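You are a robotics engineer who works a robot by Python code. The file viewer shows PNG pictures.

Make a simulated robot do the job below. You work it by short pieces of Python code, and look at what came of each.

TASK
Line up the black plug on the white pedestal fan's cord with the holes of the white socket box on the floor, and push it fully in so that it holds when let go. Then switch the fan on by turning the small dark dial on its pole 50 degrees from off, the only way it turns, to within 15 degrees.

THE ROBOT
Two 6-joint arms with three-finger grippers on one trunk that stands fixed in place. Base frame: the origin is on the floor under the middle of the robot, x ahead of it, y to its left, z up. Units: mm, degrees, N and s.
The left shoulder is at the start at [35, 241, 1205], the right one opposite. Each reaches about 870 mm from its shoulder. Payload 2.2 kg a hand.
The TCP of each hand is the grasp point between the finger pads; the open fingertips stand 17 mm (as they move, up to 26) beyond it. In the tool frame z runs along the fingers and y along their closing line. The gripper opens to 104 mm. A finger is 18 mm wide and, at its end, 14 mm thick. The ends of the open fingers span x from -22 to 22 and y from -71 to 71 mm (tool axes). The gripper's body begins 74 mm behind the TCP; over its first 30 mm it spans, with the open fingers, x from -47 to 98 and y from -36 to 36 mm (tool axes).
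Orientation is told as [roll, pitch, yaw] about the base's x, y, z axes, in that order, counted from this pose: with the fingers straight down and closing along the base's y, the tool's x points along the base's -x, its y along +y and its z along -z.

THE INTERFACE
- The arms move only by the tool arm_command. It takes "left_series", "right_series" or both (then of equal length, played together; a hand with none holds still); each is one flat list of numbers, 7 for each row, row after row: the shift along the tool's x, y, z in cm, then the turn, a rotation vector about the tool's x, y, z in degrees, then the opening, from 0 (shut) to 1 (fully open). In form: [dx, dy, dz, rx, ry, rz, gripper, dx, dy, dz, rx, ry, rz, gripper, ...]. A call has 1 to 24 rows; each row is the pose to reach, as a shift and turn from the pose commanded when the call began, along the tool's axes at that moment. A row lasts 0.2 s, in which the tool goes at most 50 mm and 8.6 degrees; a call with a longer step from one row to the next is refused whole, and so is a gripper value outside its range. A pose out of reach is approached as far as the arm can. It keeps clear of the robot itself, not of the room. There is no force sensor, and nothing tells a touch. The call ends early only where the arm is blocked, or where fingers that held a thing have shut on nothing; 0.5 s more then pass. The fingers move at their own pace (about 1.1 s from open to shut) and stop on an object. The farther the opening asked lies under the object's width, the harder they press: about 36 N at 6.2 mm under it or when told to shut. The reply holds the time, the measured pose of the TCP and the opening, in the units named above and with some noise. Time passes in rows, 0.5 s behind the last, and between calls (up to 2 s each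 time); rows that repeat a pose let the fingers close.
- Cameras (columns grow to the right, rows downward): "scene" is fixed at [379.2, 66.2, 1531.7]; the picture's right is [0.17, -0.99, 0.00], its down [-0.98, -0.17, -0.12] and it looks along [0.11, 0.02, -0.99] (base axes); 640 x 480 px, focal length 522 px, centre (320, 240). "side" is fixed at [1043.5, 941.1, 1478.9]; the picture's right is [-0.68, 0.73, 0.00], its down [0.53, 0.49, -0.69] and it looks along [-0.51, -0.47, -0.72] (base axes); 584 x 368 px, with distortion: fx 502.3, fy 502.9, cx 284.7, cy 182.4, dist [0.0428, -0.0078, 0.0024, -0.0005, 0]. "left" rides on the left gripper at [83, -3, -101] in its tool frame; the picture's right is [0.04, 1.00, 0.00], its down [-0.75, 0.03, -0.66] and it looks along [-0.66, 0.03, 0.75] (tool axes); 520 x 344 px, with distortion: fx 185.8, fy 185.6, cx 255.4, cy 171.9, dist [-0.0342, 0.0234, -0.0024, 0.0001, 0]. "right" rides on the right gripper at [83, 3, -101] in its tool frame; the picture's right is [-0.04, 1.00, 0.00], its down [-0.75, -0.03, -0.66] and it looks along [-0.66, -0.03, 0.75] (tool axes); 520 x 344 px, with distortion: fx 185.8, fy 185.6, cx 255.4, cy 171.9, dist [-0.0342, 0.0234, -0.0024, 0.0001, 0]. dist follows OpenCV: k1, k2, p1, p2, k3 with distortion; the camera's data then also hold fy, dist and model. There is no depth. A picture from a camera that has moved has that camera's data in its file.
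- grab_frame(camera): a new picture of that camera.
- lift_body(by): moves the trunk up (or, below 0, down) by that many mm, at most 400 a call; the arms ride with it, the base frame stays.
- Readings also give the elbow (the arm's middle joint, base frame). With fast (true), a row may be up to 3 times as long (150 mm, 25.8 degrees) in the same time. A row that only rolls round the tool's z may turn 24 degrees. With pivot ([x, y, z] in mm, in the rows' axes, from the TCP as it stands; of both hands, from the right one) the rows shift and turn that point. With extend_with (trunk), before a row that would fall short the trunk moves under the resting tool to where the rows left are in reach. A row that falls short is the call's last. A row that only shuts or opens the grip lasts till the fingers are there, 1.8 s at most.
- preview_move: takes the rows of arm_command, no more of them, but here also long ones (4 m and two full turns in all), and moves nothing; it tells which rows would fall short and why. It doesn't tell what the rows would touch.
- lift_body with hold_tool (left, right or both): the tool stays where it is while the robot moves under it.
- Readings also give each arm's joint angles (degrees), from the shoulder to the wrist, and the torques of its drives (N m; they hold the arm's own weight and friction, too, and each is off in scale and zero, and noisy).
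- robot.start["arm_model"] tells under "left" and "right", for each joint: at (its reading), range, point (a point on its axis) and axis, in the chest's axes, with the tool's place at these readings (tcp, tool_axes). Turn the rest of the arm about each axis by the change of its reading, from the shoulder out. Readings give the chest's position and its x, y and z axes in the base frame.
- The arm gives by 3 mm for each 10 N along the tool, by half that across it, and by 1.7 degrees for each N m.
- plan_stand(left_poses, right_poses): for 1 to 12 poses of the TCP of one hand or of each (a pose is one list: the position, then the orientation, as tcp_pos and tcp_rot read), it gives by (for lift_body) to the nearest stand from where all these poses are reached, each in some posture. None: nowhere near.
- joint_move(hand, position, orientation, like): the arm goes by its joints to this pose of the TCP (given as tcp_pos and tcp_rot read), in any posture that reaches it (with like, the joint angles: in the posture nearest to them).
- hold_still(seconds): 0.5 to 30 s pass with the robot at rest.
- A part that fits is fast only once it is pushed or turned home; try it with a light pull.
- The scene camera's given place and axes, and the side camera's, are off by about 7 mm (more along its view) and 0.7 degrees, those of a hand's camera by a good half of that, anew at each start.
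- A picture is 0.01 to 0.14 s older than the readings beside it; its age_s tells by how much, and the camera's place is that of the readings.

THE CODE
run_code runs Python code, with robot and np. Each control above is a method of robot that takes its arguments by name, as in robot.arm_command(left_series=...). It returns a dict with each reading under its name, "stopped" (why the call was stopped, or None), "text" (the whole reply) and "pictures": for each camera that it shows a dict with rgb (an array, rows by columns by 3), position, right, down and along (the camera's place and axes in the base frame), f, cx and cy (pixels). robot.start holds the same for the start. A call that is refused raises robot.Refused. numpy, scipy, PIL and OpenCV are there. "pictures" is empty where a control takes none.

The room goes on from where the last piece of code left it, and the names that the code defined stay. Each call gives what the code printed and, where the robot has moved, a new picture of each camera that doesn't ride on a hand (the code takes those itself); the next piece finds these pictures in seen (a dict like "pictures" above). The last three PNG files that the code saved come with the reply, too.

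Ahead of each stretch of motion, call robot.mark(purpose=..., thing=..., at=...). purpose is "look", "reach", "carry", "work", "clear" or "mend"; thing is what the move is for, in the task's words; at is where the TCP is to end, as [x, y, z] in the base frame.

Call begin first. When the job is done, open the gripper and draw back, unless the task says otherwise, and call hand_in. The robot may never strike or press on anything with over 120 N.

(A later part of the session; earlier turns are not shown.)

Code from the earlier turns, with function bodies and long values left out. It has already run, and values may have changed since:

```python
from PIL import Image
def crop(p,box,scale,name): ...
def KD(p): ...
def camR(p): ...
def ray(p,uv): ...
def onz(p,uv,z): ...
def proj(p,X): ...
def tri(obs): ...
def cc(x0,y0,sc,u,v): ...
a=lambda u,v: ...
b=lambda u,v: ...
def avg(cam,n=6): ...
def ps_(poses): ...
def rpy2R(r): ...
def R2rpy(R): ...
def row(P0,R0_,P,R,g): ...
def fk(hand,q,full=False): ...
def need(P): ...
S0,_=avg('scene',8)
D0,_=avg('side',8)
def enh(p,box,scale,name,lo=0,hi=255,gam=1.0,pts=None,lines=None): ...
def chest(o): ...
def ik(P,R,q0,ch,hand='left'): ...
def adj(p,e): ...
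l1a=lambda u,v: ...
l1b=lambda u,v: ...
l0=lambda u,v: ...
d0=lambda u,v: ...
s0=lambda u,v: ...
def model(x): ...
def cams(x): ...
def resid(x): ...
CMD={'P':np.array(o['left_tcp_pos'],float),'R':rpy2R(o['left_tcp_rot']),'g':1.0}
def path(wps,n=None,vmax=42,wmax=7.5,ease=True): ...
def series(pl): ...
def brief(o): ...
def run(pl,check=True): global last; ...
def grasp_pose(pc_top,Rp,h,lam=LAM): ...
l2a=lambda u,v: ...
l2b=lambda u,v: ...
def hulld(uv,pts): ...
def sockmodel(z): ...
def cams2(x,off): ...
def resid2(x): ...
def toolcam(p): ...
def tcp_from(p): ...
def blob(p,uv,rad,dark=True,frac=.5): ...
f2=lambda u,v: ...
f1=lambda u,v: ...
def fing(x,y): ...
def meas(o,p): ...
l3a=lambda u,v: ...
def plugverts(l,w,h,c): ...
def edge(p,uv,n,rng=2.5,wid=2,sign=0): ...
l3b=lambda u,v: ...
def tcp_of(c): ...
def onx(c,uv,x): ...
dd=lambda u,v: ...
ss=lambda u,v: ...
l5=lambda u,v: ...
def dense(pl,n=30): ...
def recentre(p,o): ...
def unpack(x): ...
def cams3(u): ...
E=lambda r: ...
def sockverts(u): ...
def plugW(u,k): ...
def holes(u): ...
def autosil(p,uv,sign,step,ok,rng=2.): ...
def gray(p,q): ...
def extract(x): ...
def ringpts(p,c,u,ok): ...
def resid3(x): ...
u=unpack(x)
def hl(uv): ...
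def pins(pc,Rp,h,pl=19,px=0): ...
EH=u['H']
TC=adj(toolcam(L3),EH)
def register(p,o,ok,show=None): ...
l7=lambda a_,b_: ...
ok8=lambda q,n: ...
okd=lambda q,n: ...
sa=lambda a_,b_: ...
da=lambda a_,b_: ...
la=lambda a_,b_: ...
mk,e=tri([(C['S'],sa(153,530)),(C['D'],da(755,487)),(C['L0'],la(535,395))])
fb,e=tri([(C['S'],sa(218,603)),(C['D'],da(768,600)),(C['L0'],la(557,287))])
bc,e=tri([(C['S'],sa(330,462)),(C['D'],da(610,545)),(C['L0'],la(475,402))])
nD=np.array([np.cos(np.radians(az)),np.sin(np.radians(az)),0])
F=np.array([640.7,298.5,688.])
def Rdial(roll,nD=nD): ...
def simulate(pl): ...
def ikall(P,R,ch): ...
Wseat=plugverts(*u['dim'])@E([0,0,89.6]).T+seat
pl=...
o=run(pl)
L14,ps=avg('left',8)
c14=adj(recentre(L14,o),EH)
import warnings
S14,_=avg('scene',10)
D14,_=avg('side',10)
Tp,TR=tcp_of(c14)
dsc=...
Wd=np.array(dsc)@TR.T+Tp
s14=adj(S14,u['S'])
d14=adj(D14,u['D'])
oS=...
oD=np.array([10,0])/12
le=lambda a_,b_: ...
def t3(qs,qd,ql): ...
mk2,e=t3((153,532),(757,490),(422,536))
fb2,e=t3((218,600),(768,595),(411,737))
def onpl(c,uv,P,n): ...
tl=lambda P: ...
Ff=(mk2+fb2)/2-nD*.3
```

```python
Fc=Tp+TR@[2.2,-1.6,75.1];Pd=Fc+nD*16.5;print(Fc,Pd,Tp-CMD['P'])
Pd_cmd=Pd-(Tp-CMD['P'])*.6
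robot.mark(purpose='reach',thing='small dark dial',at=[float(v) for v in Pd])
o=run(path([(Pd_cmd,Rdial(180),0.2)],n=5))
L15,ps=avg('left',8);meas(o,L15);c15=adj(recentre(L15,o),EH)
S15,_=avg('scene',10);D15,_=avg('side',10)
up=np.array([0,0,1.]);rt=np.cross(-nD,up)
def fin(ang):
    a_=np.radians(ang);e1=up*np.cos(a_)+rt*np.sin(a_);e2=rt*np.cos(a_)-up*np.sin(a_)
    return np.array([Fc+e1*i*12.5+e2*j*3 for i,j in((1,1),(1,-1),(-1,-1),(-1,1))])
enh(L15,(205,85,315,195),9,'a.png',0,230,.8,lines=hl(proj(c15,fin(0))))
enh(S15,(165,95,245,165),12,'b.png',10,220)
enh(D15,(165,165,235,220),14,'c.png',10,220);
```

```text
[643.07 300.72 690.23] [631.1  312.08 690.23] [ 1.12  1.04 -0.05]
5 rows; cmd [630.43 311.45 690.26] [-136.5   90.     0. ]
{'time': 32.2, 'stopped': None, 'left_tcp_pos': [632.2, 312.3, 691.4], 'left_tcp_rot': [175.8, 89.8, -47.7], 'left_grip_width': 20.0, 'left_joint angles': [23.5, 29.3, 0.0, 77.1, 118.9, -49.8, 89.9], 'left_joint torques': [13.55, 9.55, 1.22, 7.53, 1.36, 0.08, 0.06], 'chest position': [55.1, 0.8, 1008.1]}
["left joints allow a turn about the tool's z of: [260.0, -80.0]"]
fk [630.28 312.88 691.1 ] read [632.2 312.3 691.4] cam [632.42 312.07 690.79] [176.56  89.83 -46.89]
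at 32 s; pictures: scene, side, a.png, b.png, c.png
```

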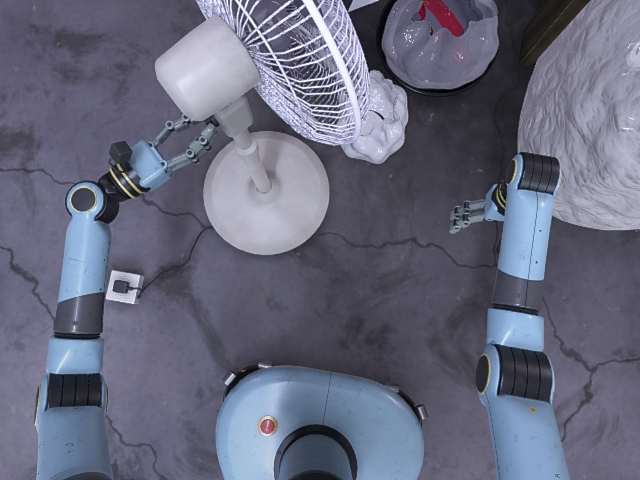

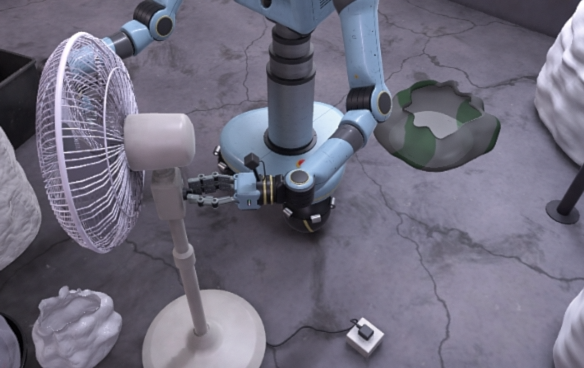

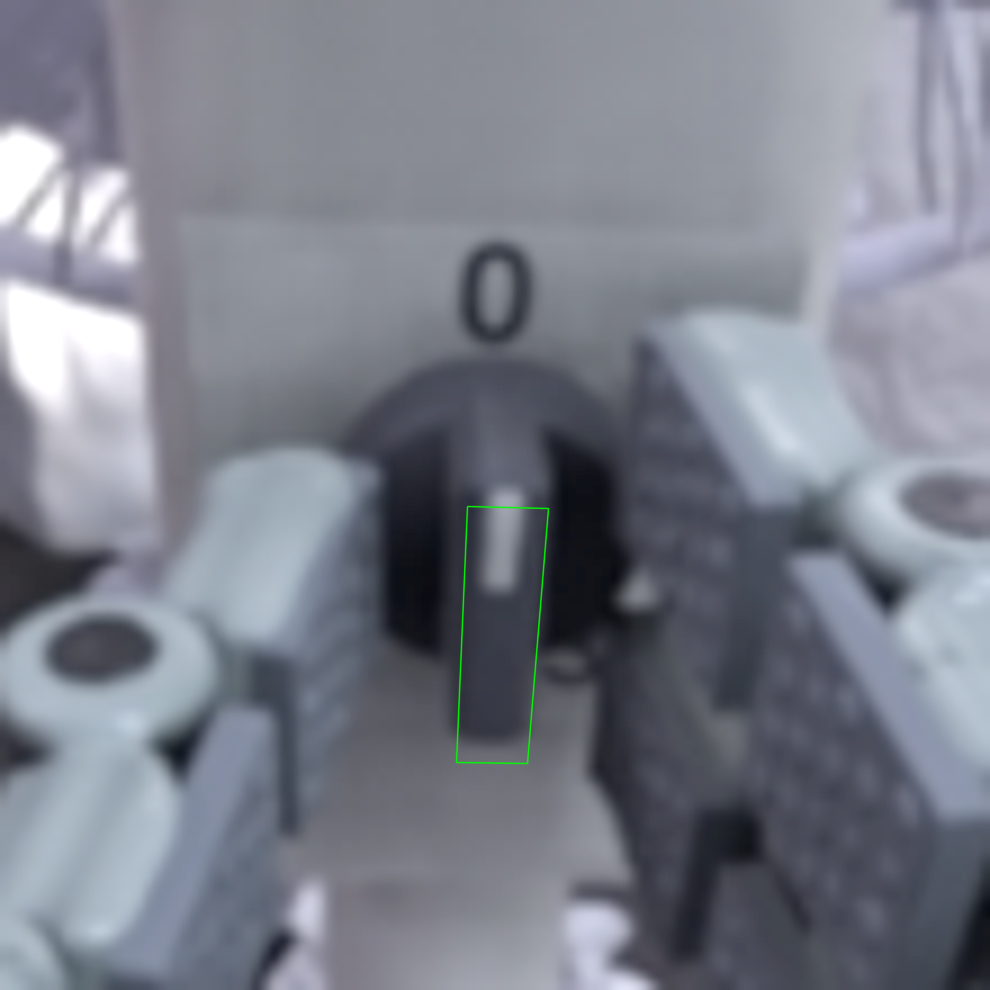

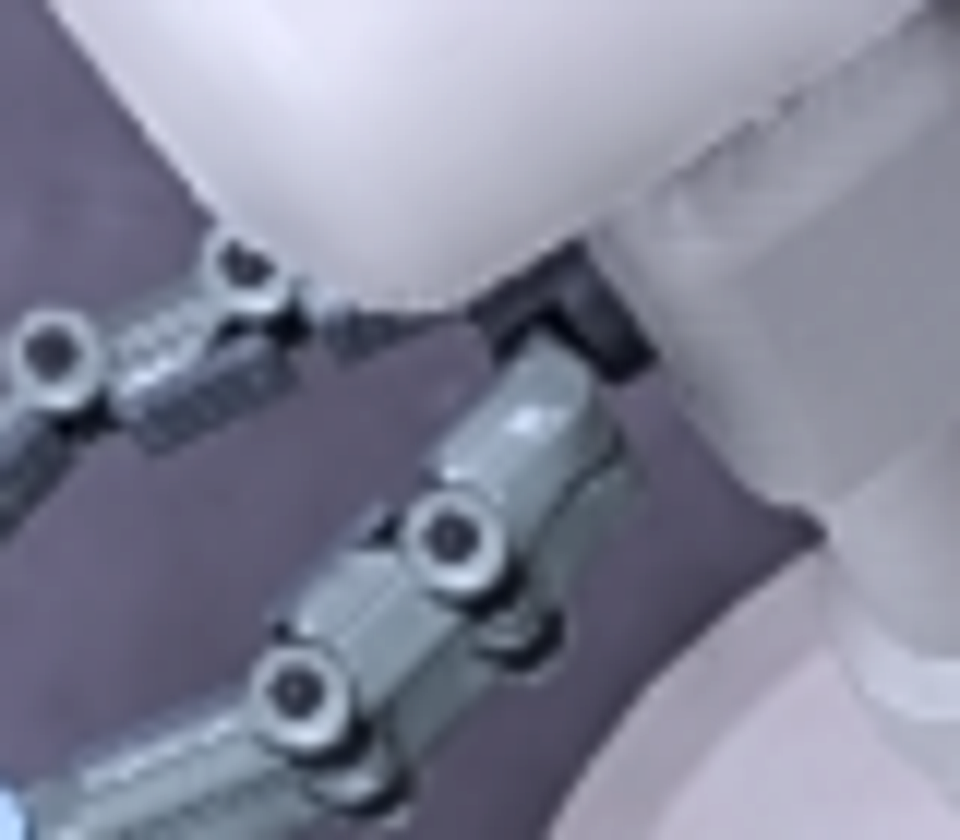

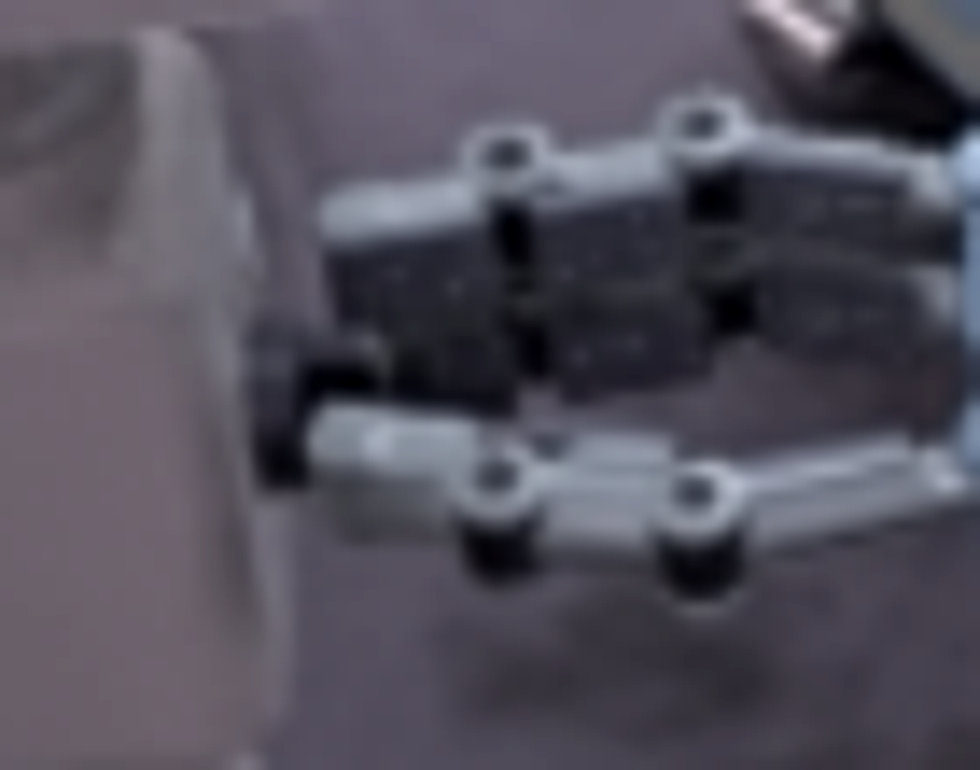

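```python
lf=lambda a_,b_:cc(205,85,9,a_,b_)
def onzt(uv,z): return onz(TC,uv,z)
print(onzt(lf(506,490),17.2),onzt(lf(486,743),17.2))
Pn=CMD['P']+CMD['R']@[0.4,-0.3,0.6]
o=run([(Pn,CMD['R'],0.14),(Pn,CMD['R'],0.0)])
L16,ps=avg('left',8);meas(o,L16);c16=adj(recentre(L16,o),EH);D16,_=avg('side',8)
enh(L16,(205,85,315,195),9,'a.png',0,230,.8);enh(D16,(165,165,235,220),14,'c.png',10,220);
```

```text
[12.65  0.38 17.2 ] [-11.89   0.05  17.2 ]
2 rows; cmd [631.07 311.26 690.66] [-136.5   90.     0. ]
{'time': 33.1, 'stopped': None, 'left_tcp_pos': [632.4, 312.1, 691.9], 'left_tcp_rot': [154.8, 89.9, -68.8], 'left_grip_width': 8.1, 'left_joint angles': [23.6, 29.3, 0.0, 77.1, 118.7, -49.8, 90.2], 'left_joint torques': [15.4, 9.68, 1.35, 7.34, 1.52, 0.59, 0.09], 'chest position': [55.0, 0.7, 1008.1]}
["left joints allow a turn about the tool's z of: [260.0, -80.0]"]
fk [630.74 312.78 691.53] read [632.4 312.1 691.9] cam [630.1  311.8  691.27] [176.34  89.91 -47.23]
at 33 s; pictures: scene, side, a.png, c.png
```

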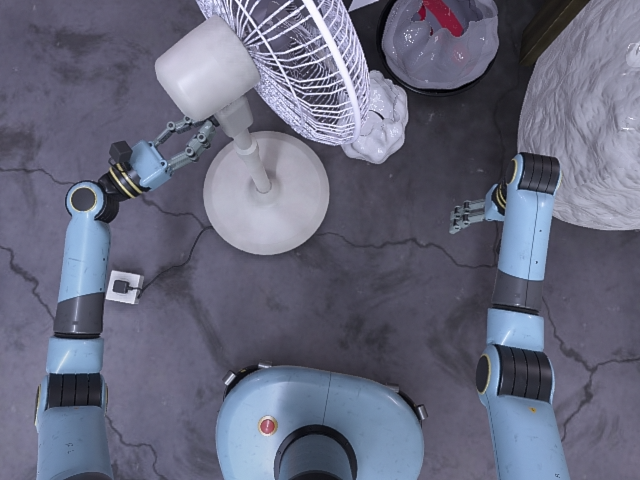

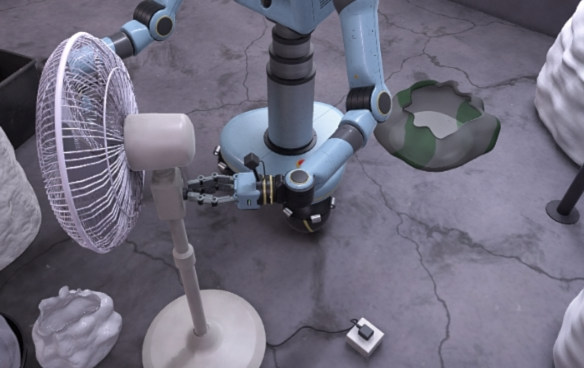

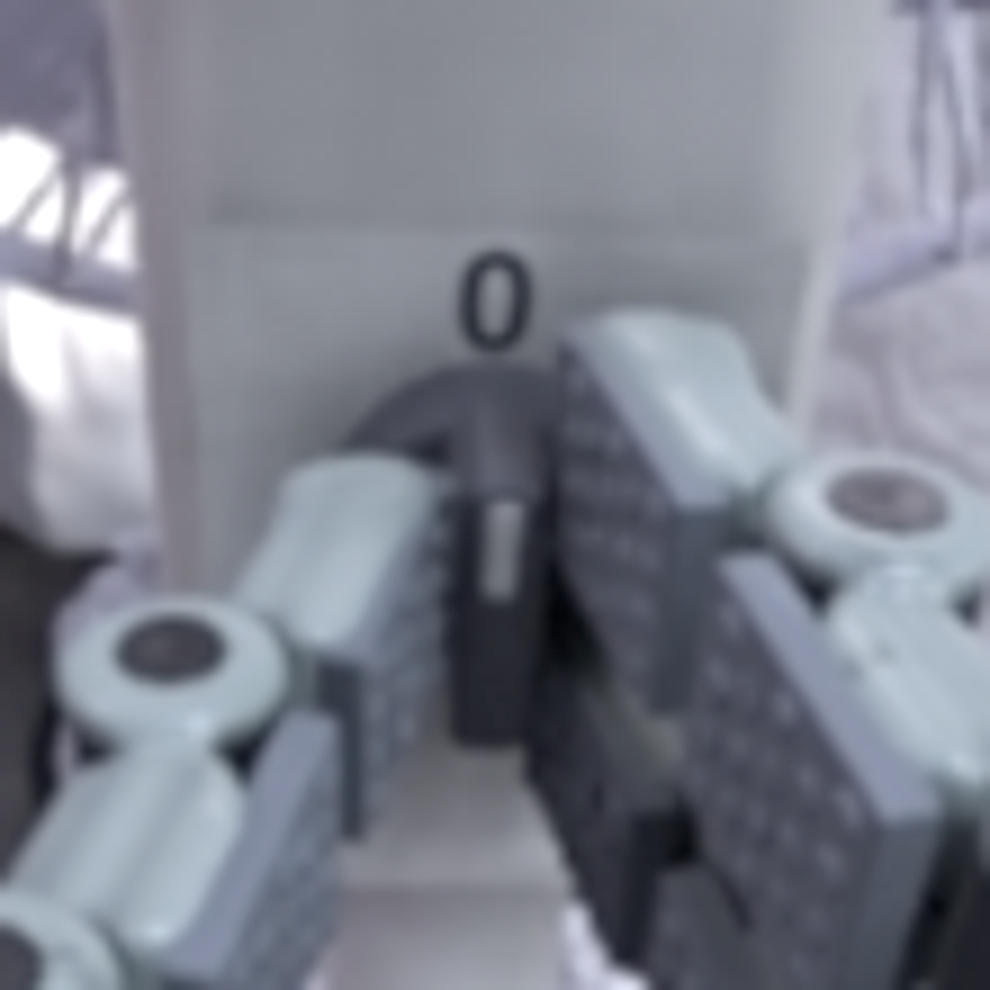

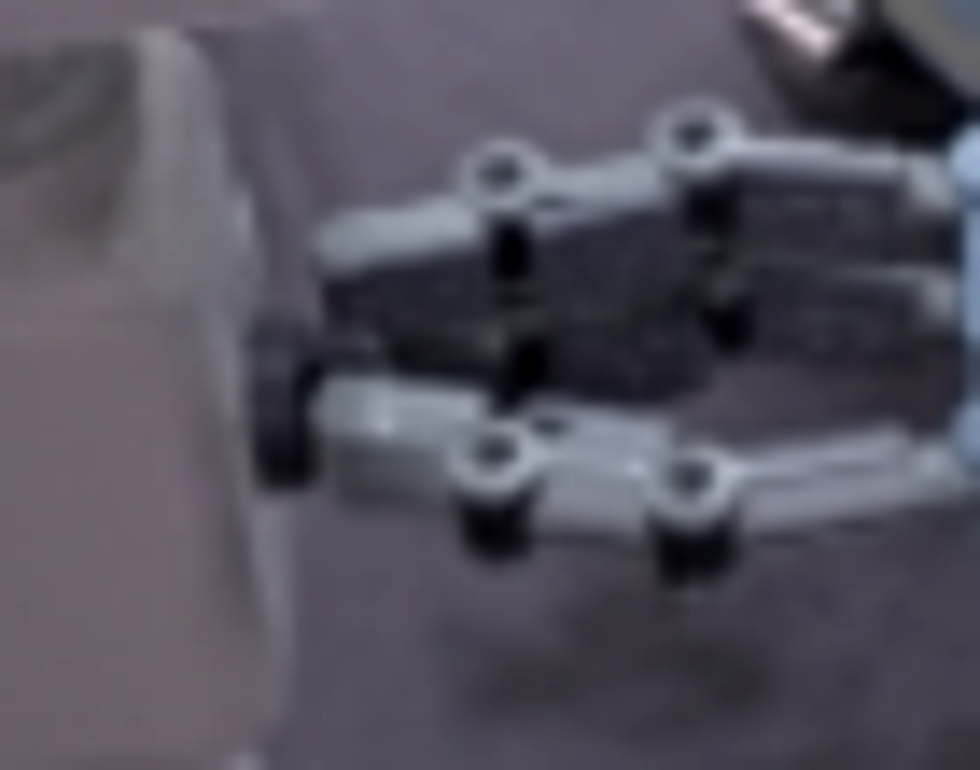

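```python
robot.mark(purpose='work',thing='small dark dial',at=[float(v) for v in CMD['P']])
Pn=CMD['P'].copy()
o=run([(Pn,Rdial(180+a_),0.0) for a_ in(4,11,19,27,35,42,48,51)])
L17,ps=avg('left',8);meas(o,L17);c17=adj(recentre(L17,o),EH)
enh(L17,(205,85,315,195),9,'a.png',0,230,.8,lines=hl(proj(c17,fin(50))));enh(L17,(0,0,520,344),2,'b.png');
```

```text
8 rows; cmd [631.07 311.26 690.66] [-90.   39.   46.5]
{'time': 35.0, 'stopped': None, 'left_tcp_pos': [631.1, 311.9, 690.6], 'left_tcp_rot': [-89.8, 39.0, 46.7], 'left_grip_width': 8.1, 'left_joint angles': [23.4, 29.3, 0.0, 77.5, 118.3, -49.5, 39.6], 'left_joint torques': [15.17, 11.21, 1.43, 6.0, 1.28, 1.28, 0.0], 'chest position': [54.7, 0.4, 1008.2]}
["left joints allow a turn about the tool's z of: [210.0, -130.0]"]
fk [630.09 311.77 691.72] read [631.1 311.9 690.6] cam [630.31 310.73 691.22] [-89.85  39.11  46.65]
at 35 s; pictures: scene, side, a.png, b.png
```

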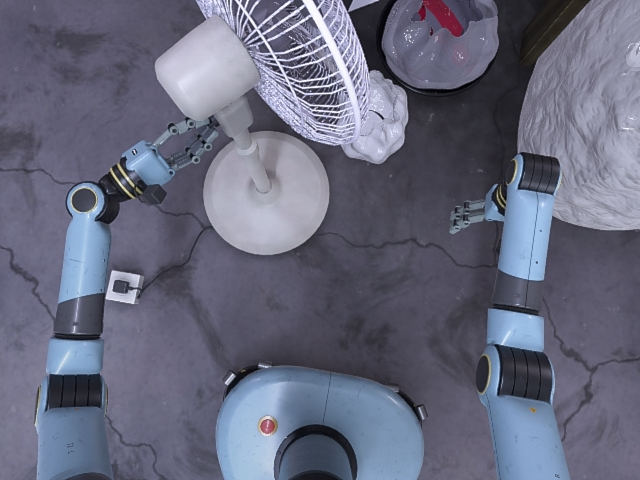

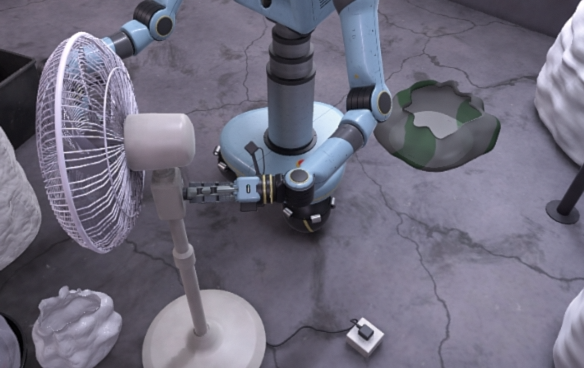

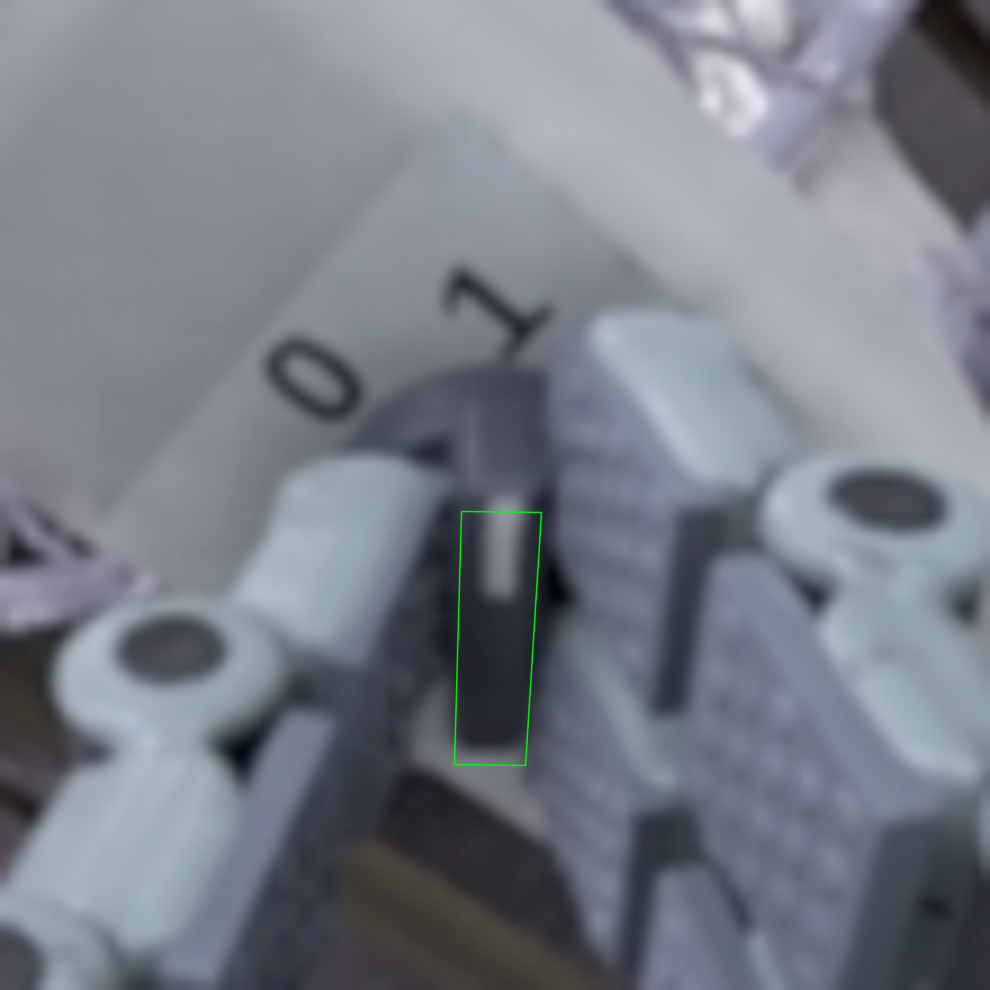

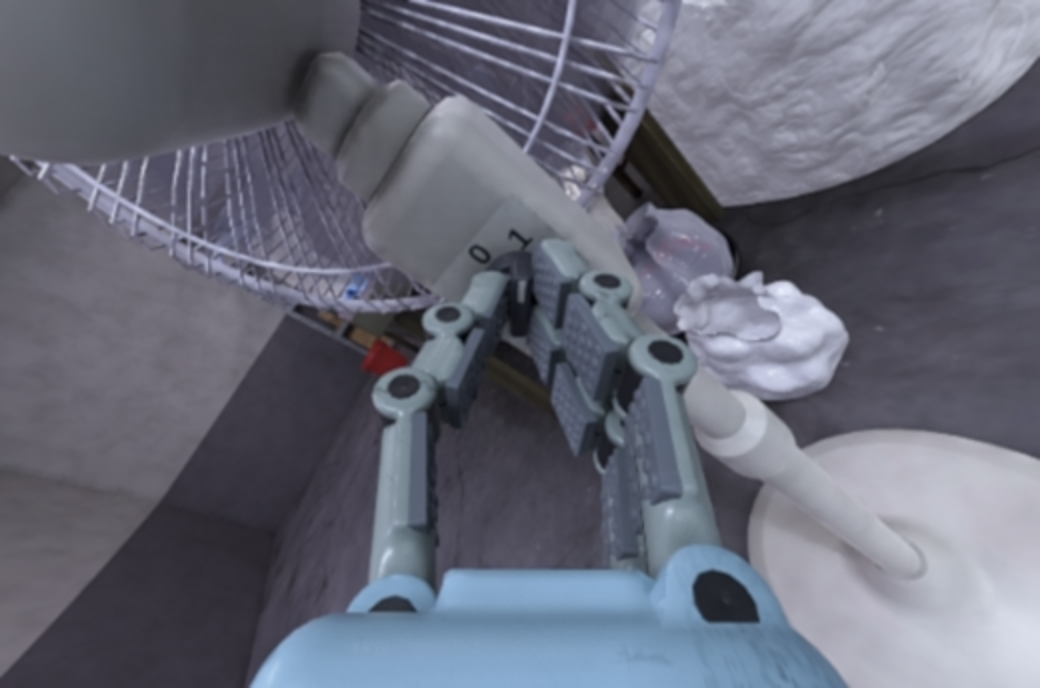

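```python
Pe=Pn+nD*120
robot.mark(purpose='clear',thing='small dark dial',at=[float(v) for v in Pe])
o=run([(Pn,CMD['R'],0.25)]+[(Pn+nD*d,CMD['R'],g) for d,g in((12,.3),(38,.5),(72,.75),(104,1),(120,1))])
L18,ps=avg('left',8);meas(o,L18);c18=adj(recentre(L18,o),EH)
S18,_=avg('scene',8);D18,_=avg('side',10);R18,_=avg('right',3)
enh(L18,(215,45,295,125),11,'a.png',0,230,.8)
enh(L18,(0,0,520,344),2,'b.png')
df=lambda A_,B_:np.clip(np.abs(A_['rgb'].astype(float)-B_['rgb'])*4,0,255).astype(np.uint8)
Image.fromarray(np.vstack([np.hstack([df(S18,S0),enh(D18,(342,312,390,360),10,None,0,255,.7,lines=hl(proj(adj(D18,u['D']),Wseat)))]),np.pad(df(D18,D0),((0,0),(0,536),(0,0)))])).save('c.png')
```

```text
6 rows; cmd [544.03 393.86 690.66] [-90.   39.   46.5]
{'time': 37.3, 'stopped': None, 'left_tcp_pos': [544.2, 395.0, 689.1], 'left_tcp_rot': [-90.0, 39.0, 46.8], 'left_grip_width': 104.1, 'left_joint angles': [7.3, 46.3, 0.0, 82.7, 145.7, -49.4, 25.9], 'left_joint torques': [9.73, 13.09, 1.53, 5.11, 1.18, -0.45, 0.04], 'chest position': [55.2, 0.8, 1008.1]}
["left joints allow a turn about the tool's z of: [190.0, -140.0]"]
fk [544.34 395.41 690.99] read [544.2 395.  689.1] cam [545.35 394.28 689.71] [-90.    39.01  46.76]
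at 38 s; pictures: scene, side, a.png, b.png, c.png
```

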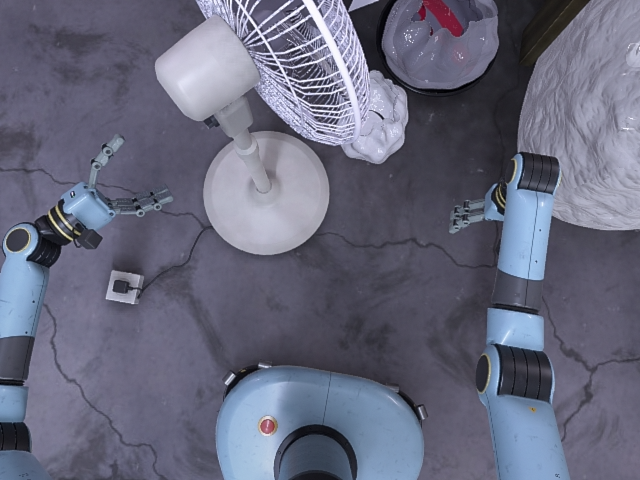

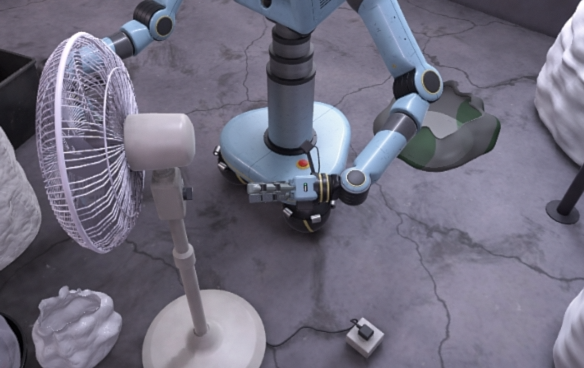

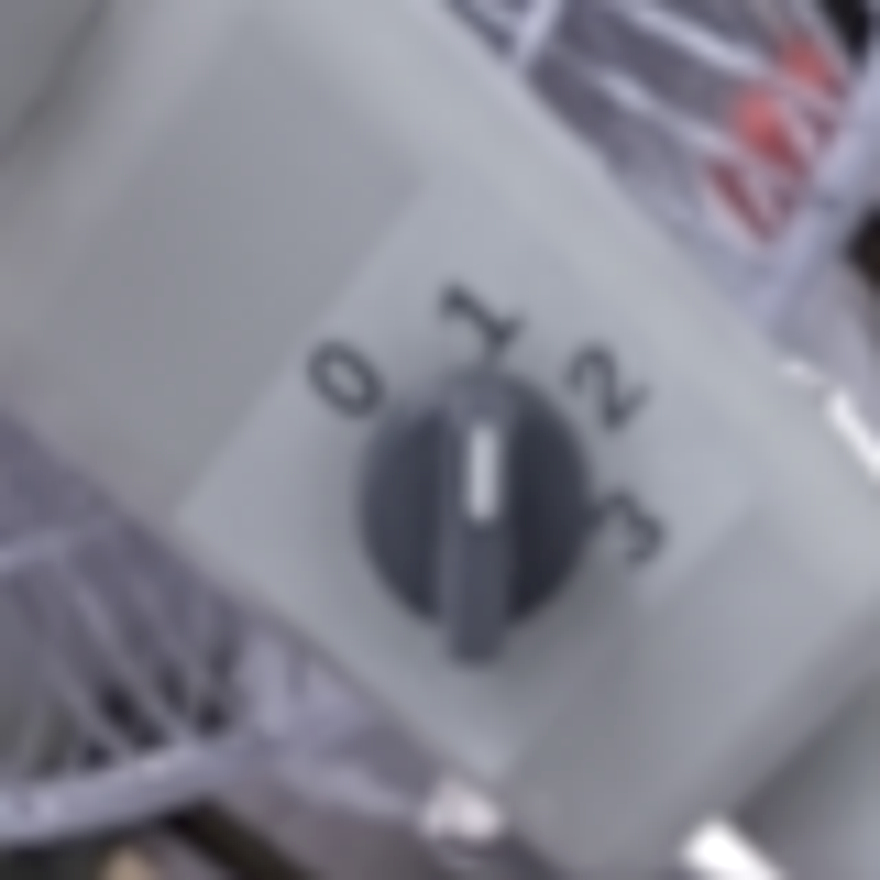

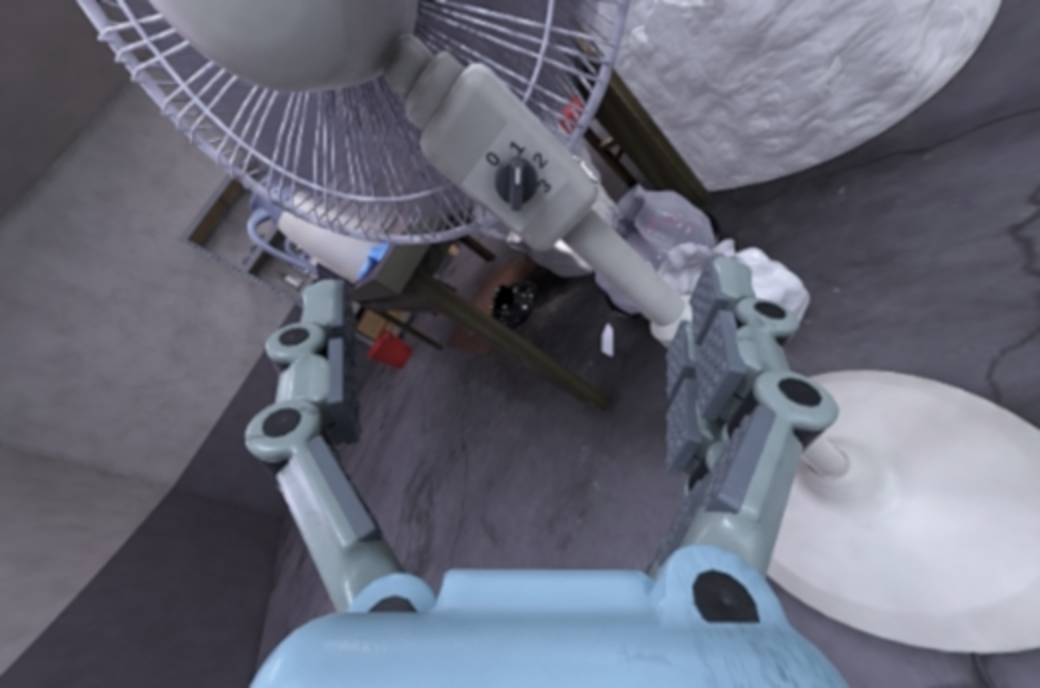

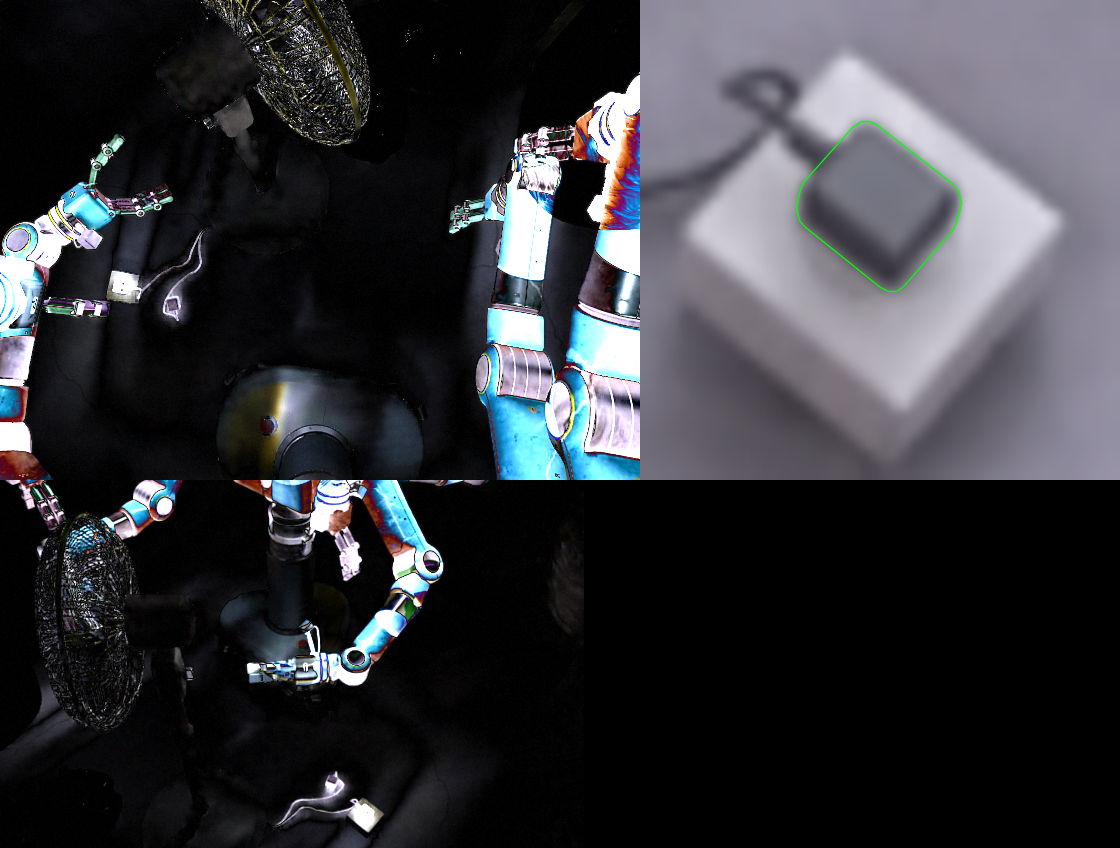

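```python
lg=lambda a_,b_:cc(215,45,11,a_,b_)
d=onpl(c18,lg(484,427),Fc,nD)-onpl(c18,lg(475,662),Fc,nD);print('dial now',np.degrees(np.arctan2(d@rt,d@up)))
d=onpl(c14,le(425,485),Fc,nD)-onpl(c14,le(411,737),Fc,nD);print('dial before',np.degrees(np.arctan2(d@rt,d@up)))
Image.fromarray(np.hstack([enh(p,(30,25,150,260),3,None) for p in(D14,D16,D18)])).save('a.png')
Image.fromarray(np.hstack([enh(p,(220,0,380,150),2.5,None) for p in(S14,S15,S18)])).save('b.png')
```

```text
dial now 50.6273874105424
dial before 0.7874674530561665
at 38 s; pictures: a.png, b.png
```

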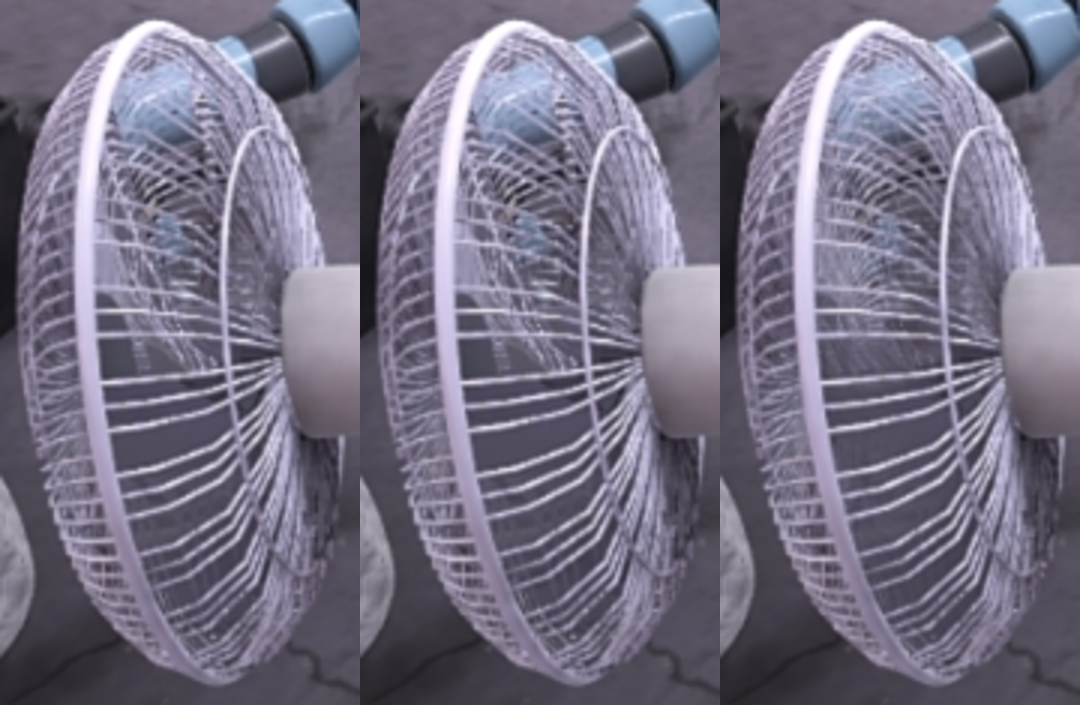

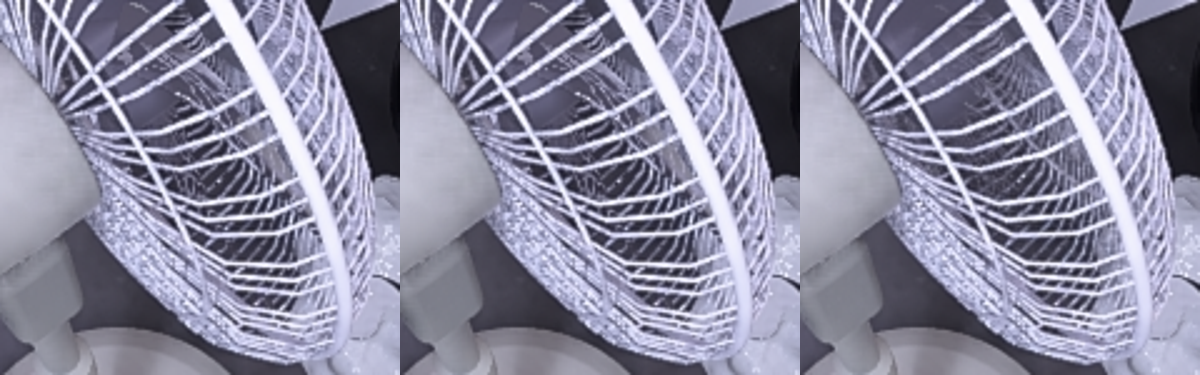

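Request:
hand_in()

```text
Handed in.
```

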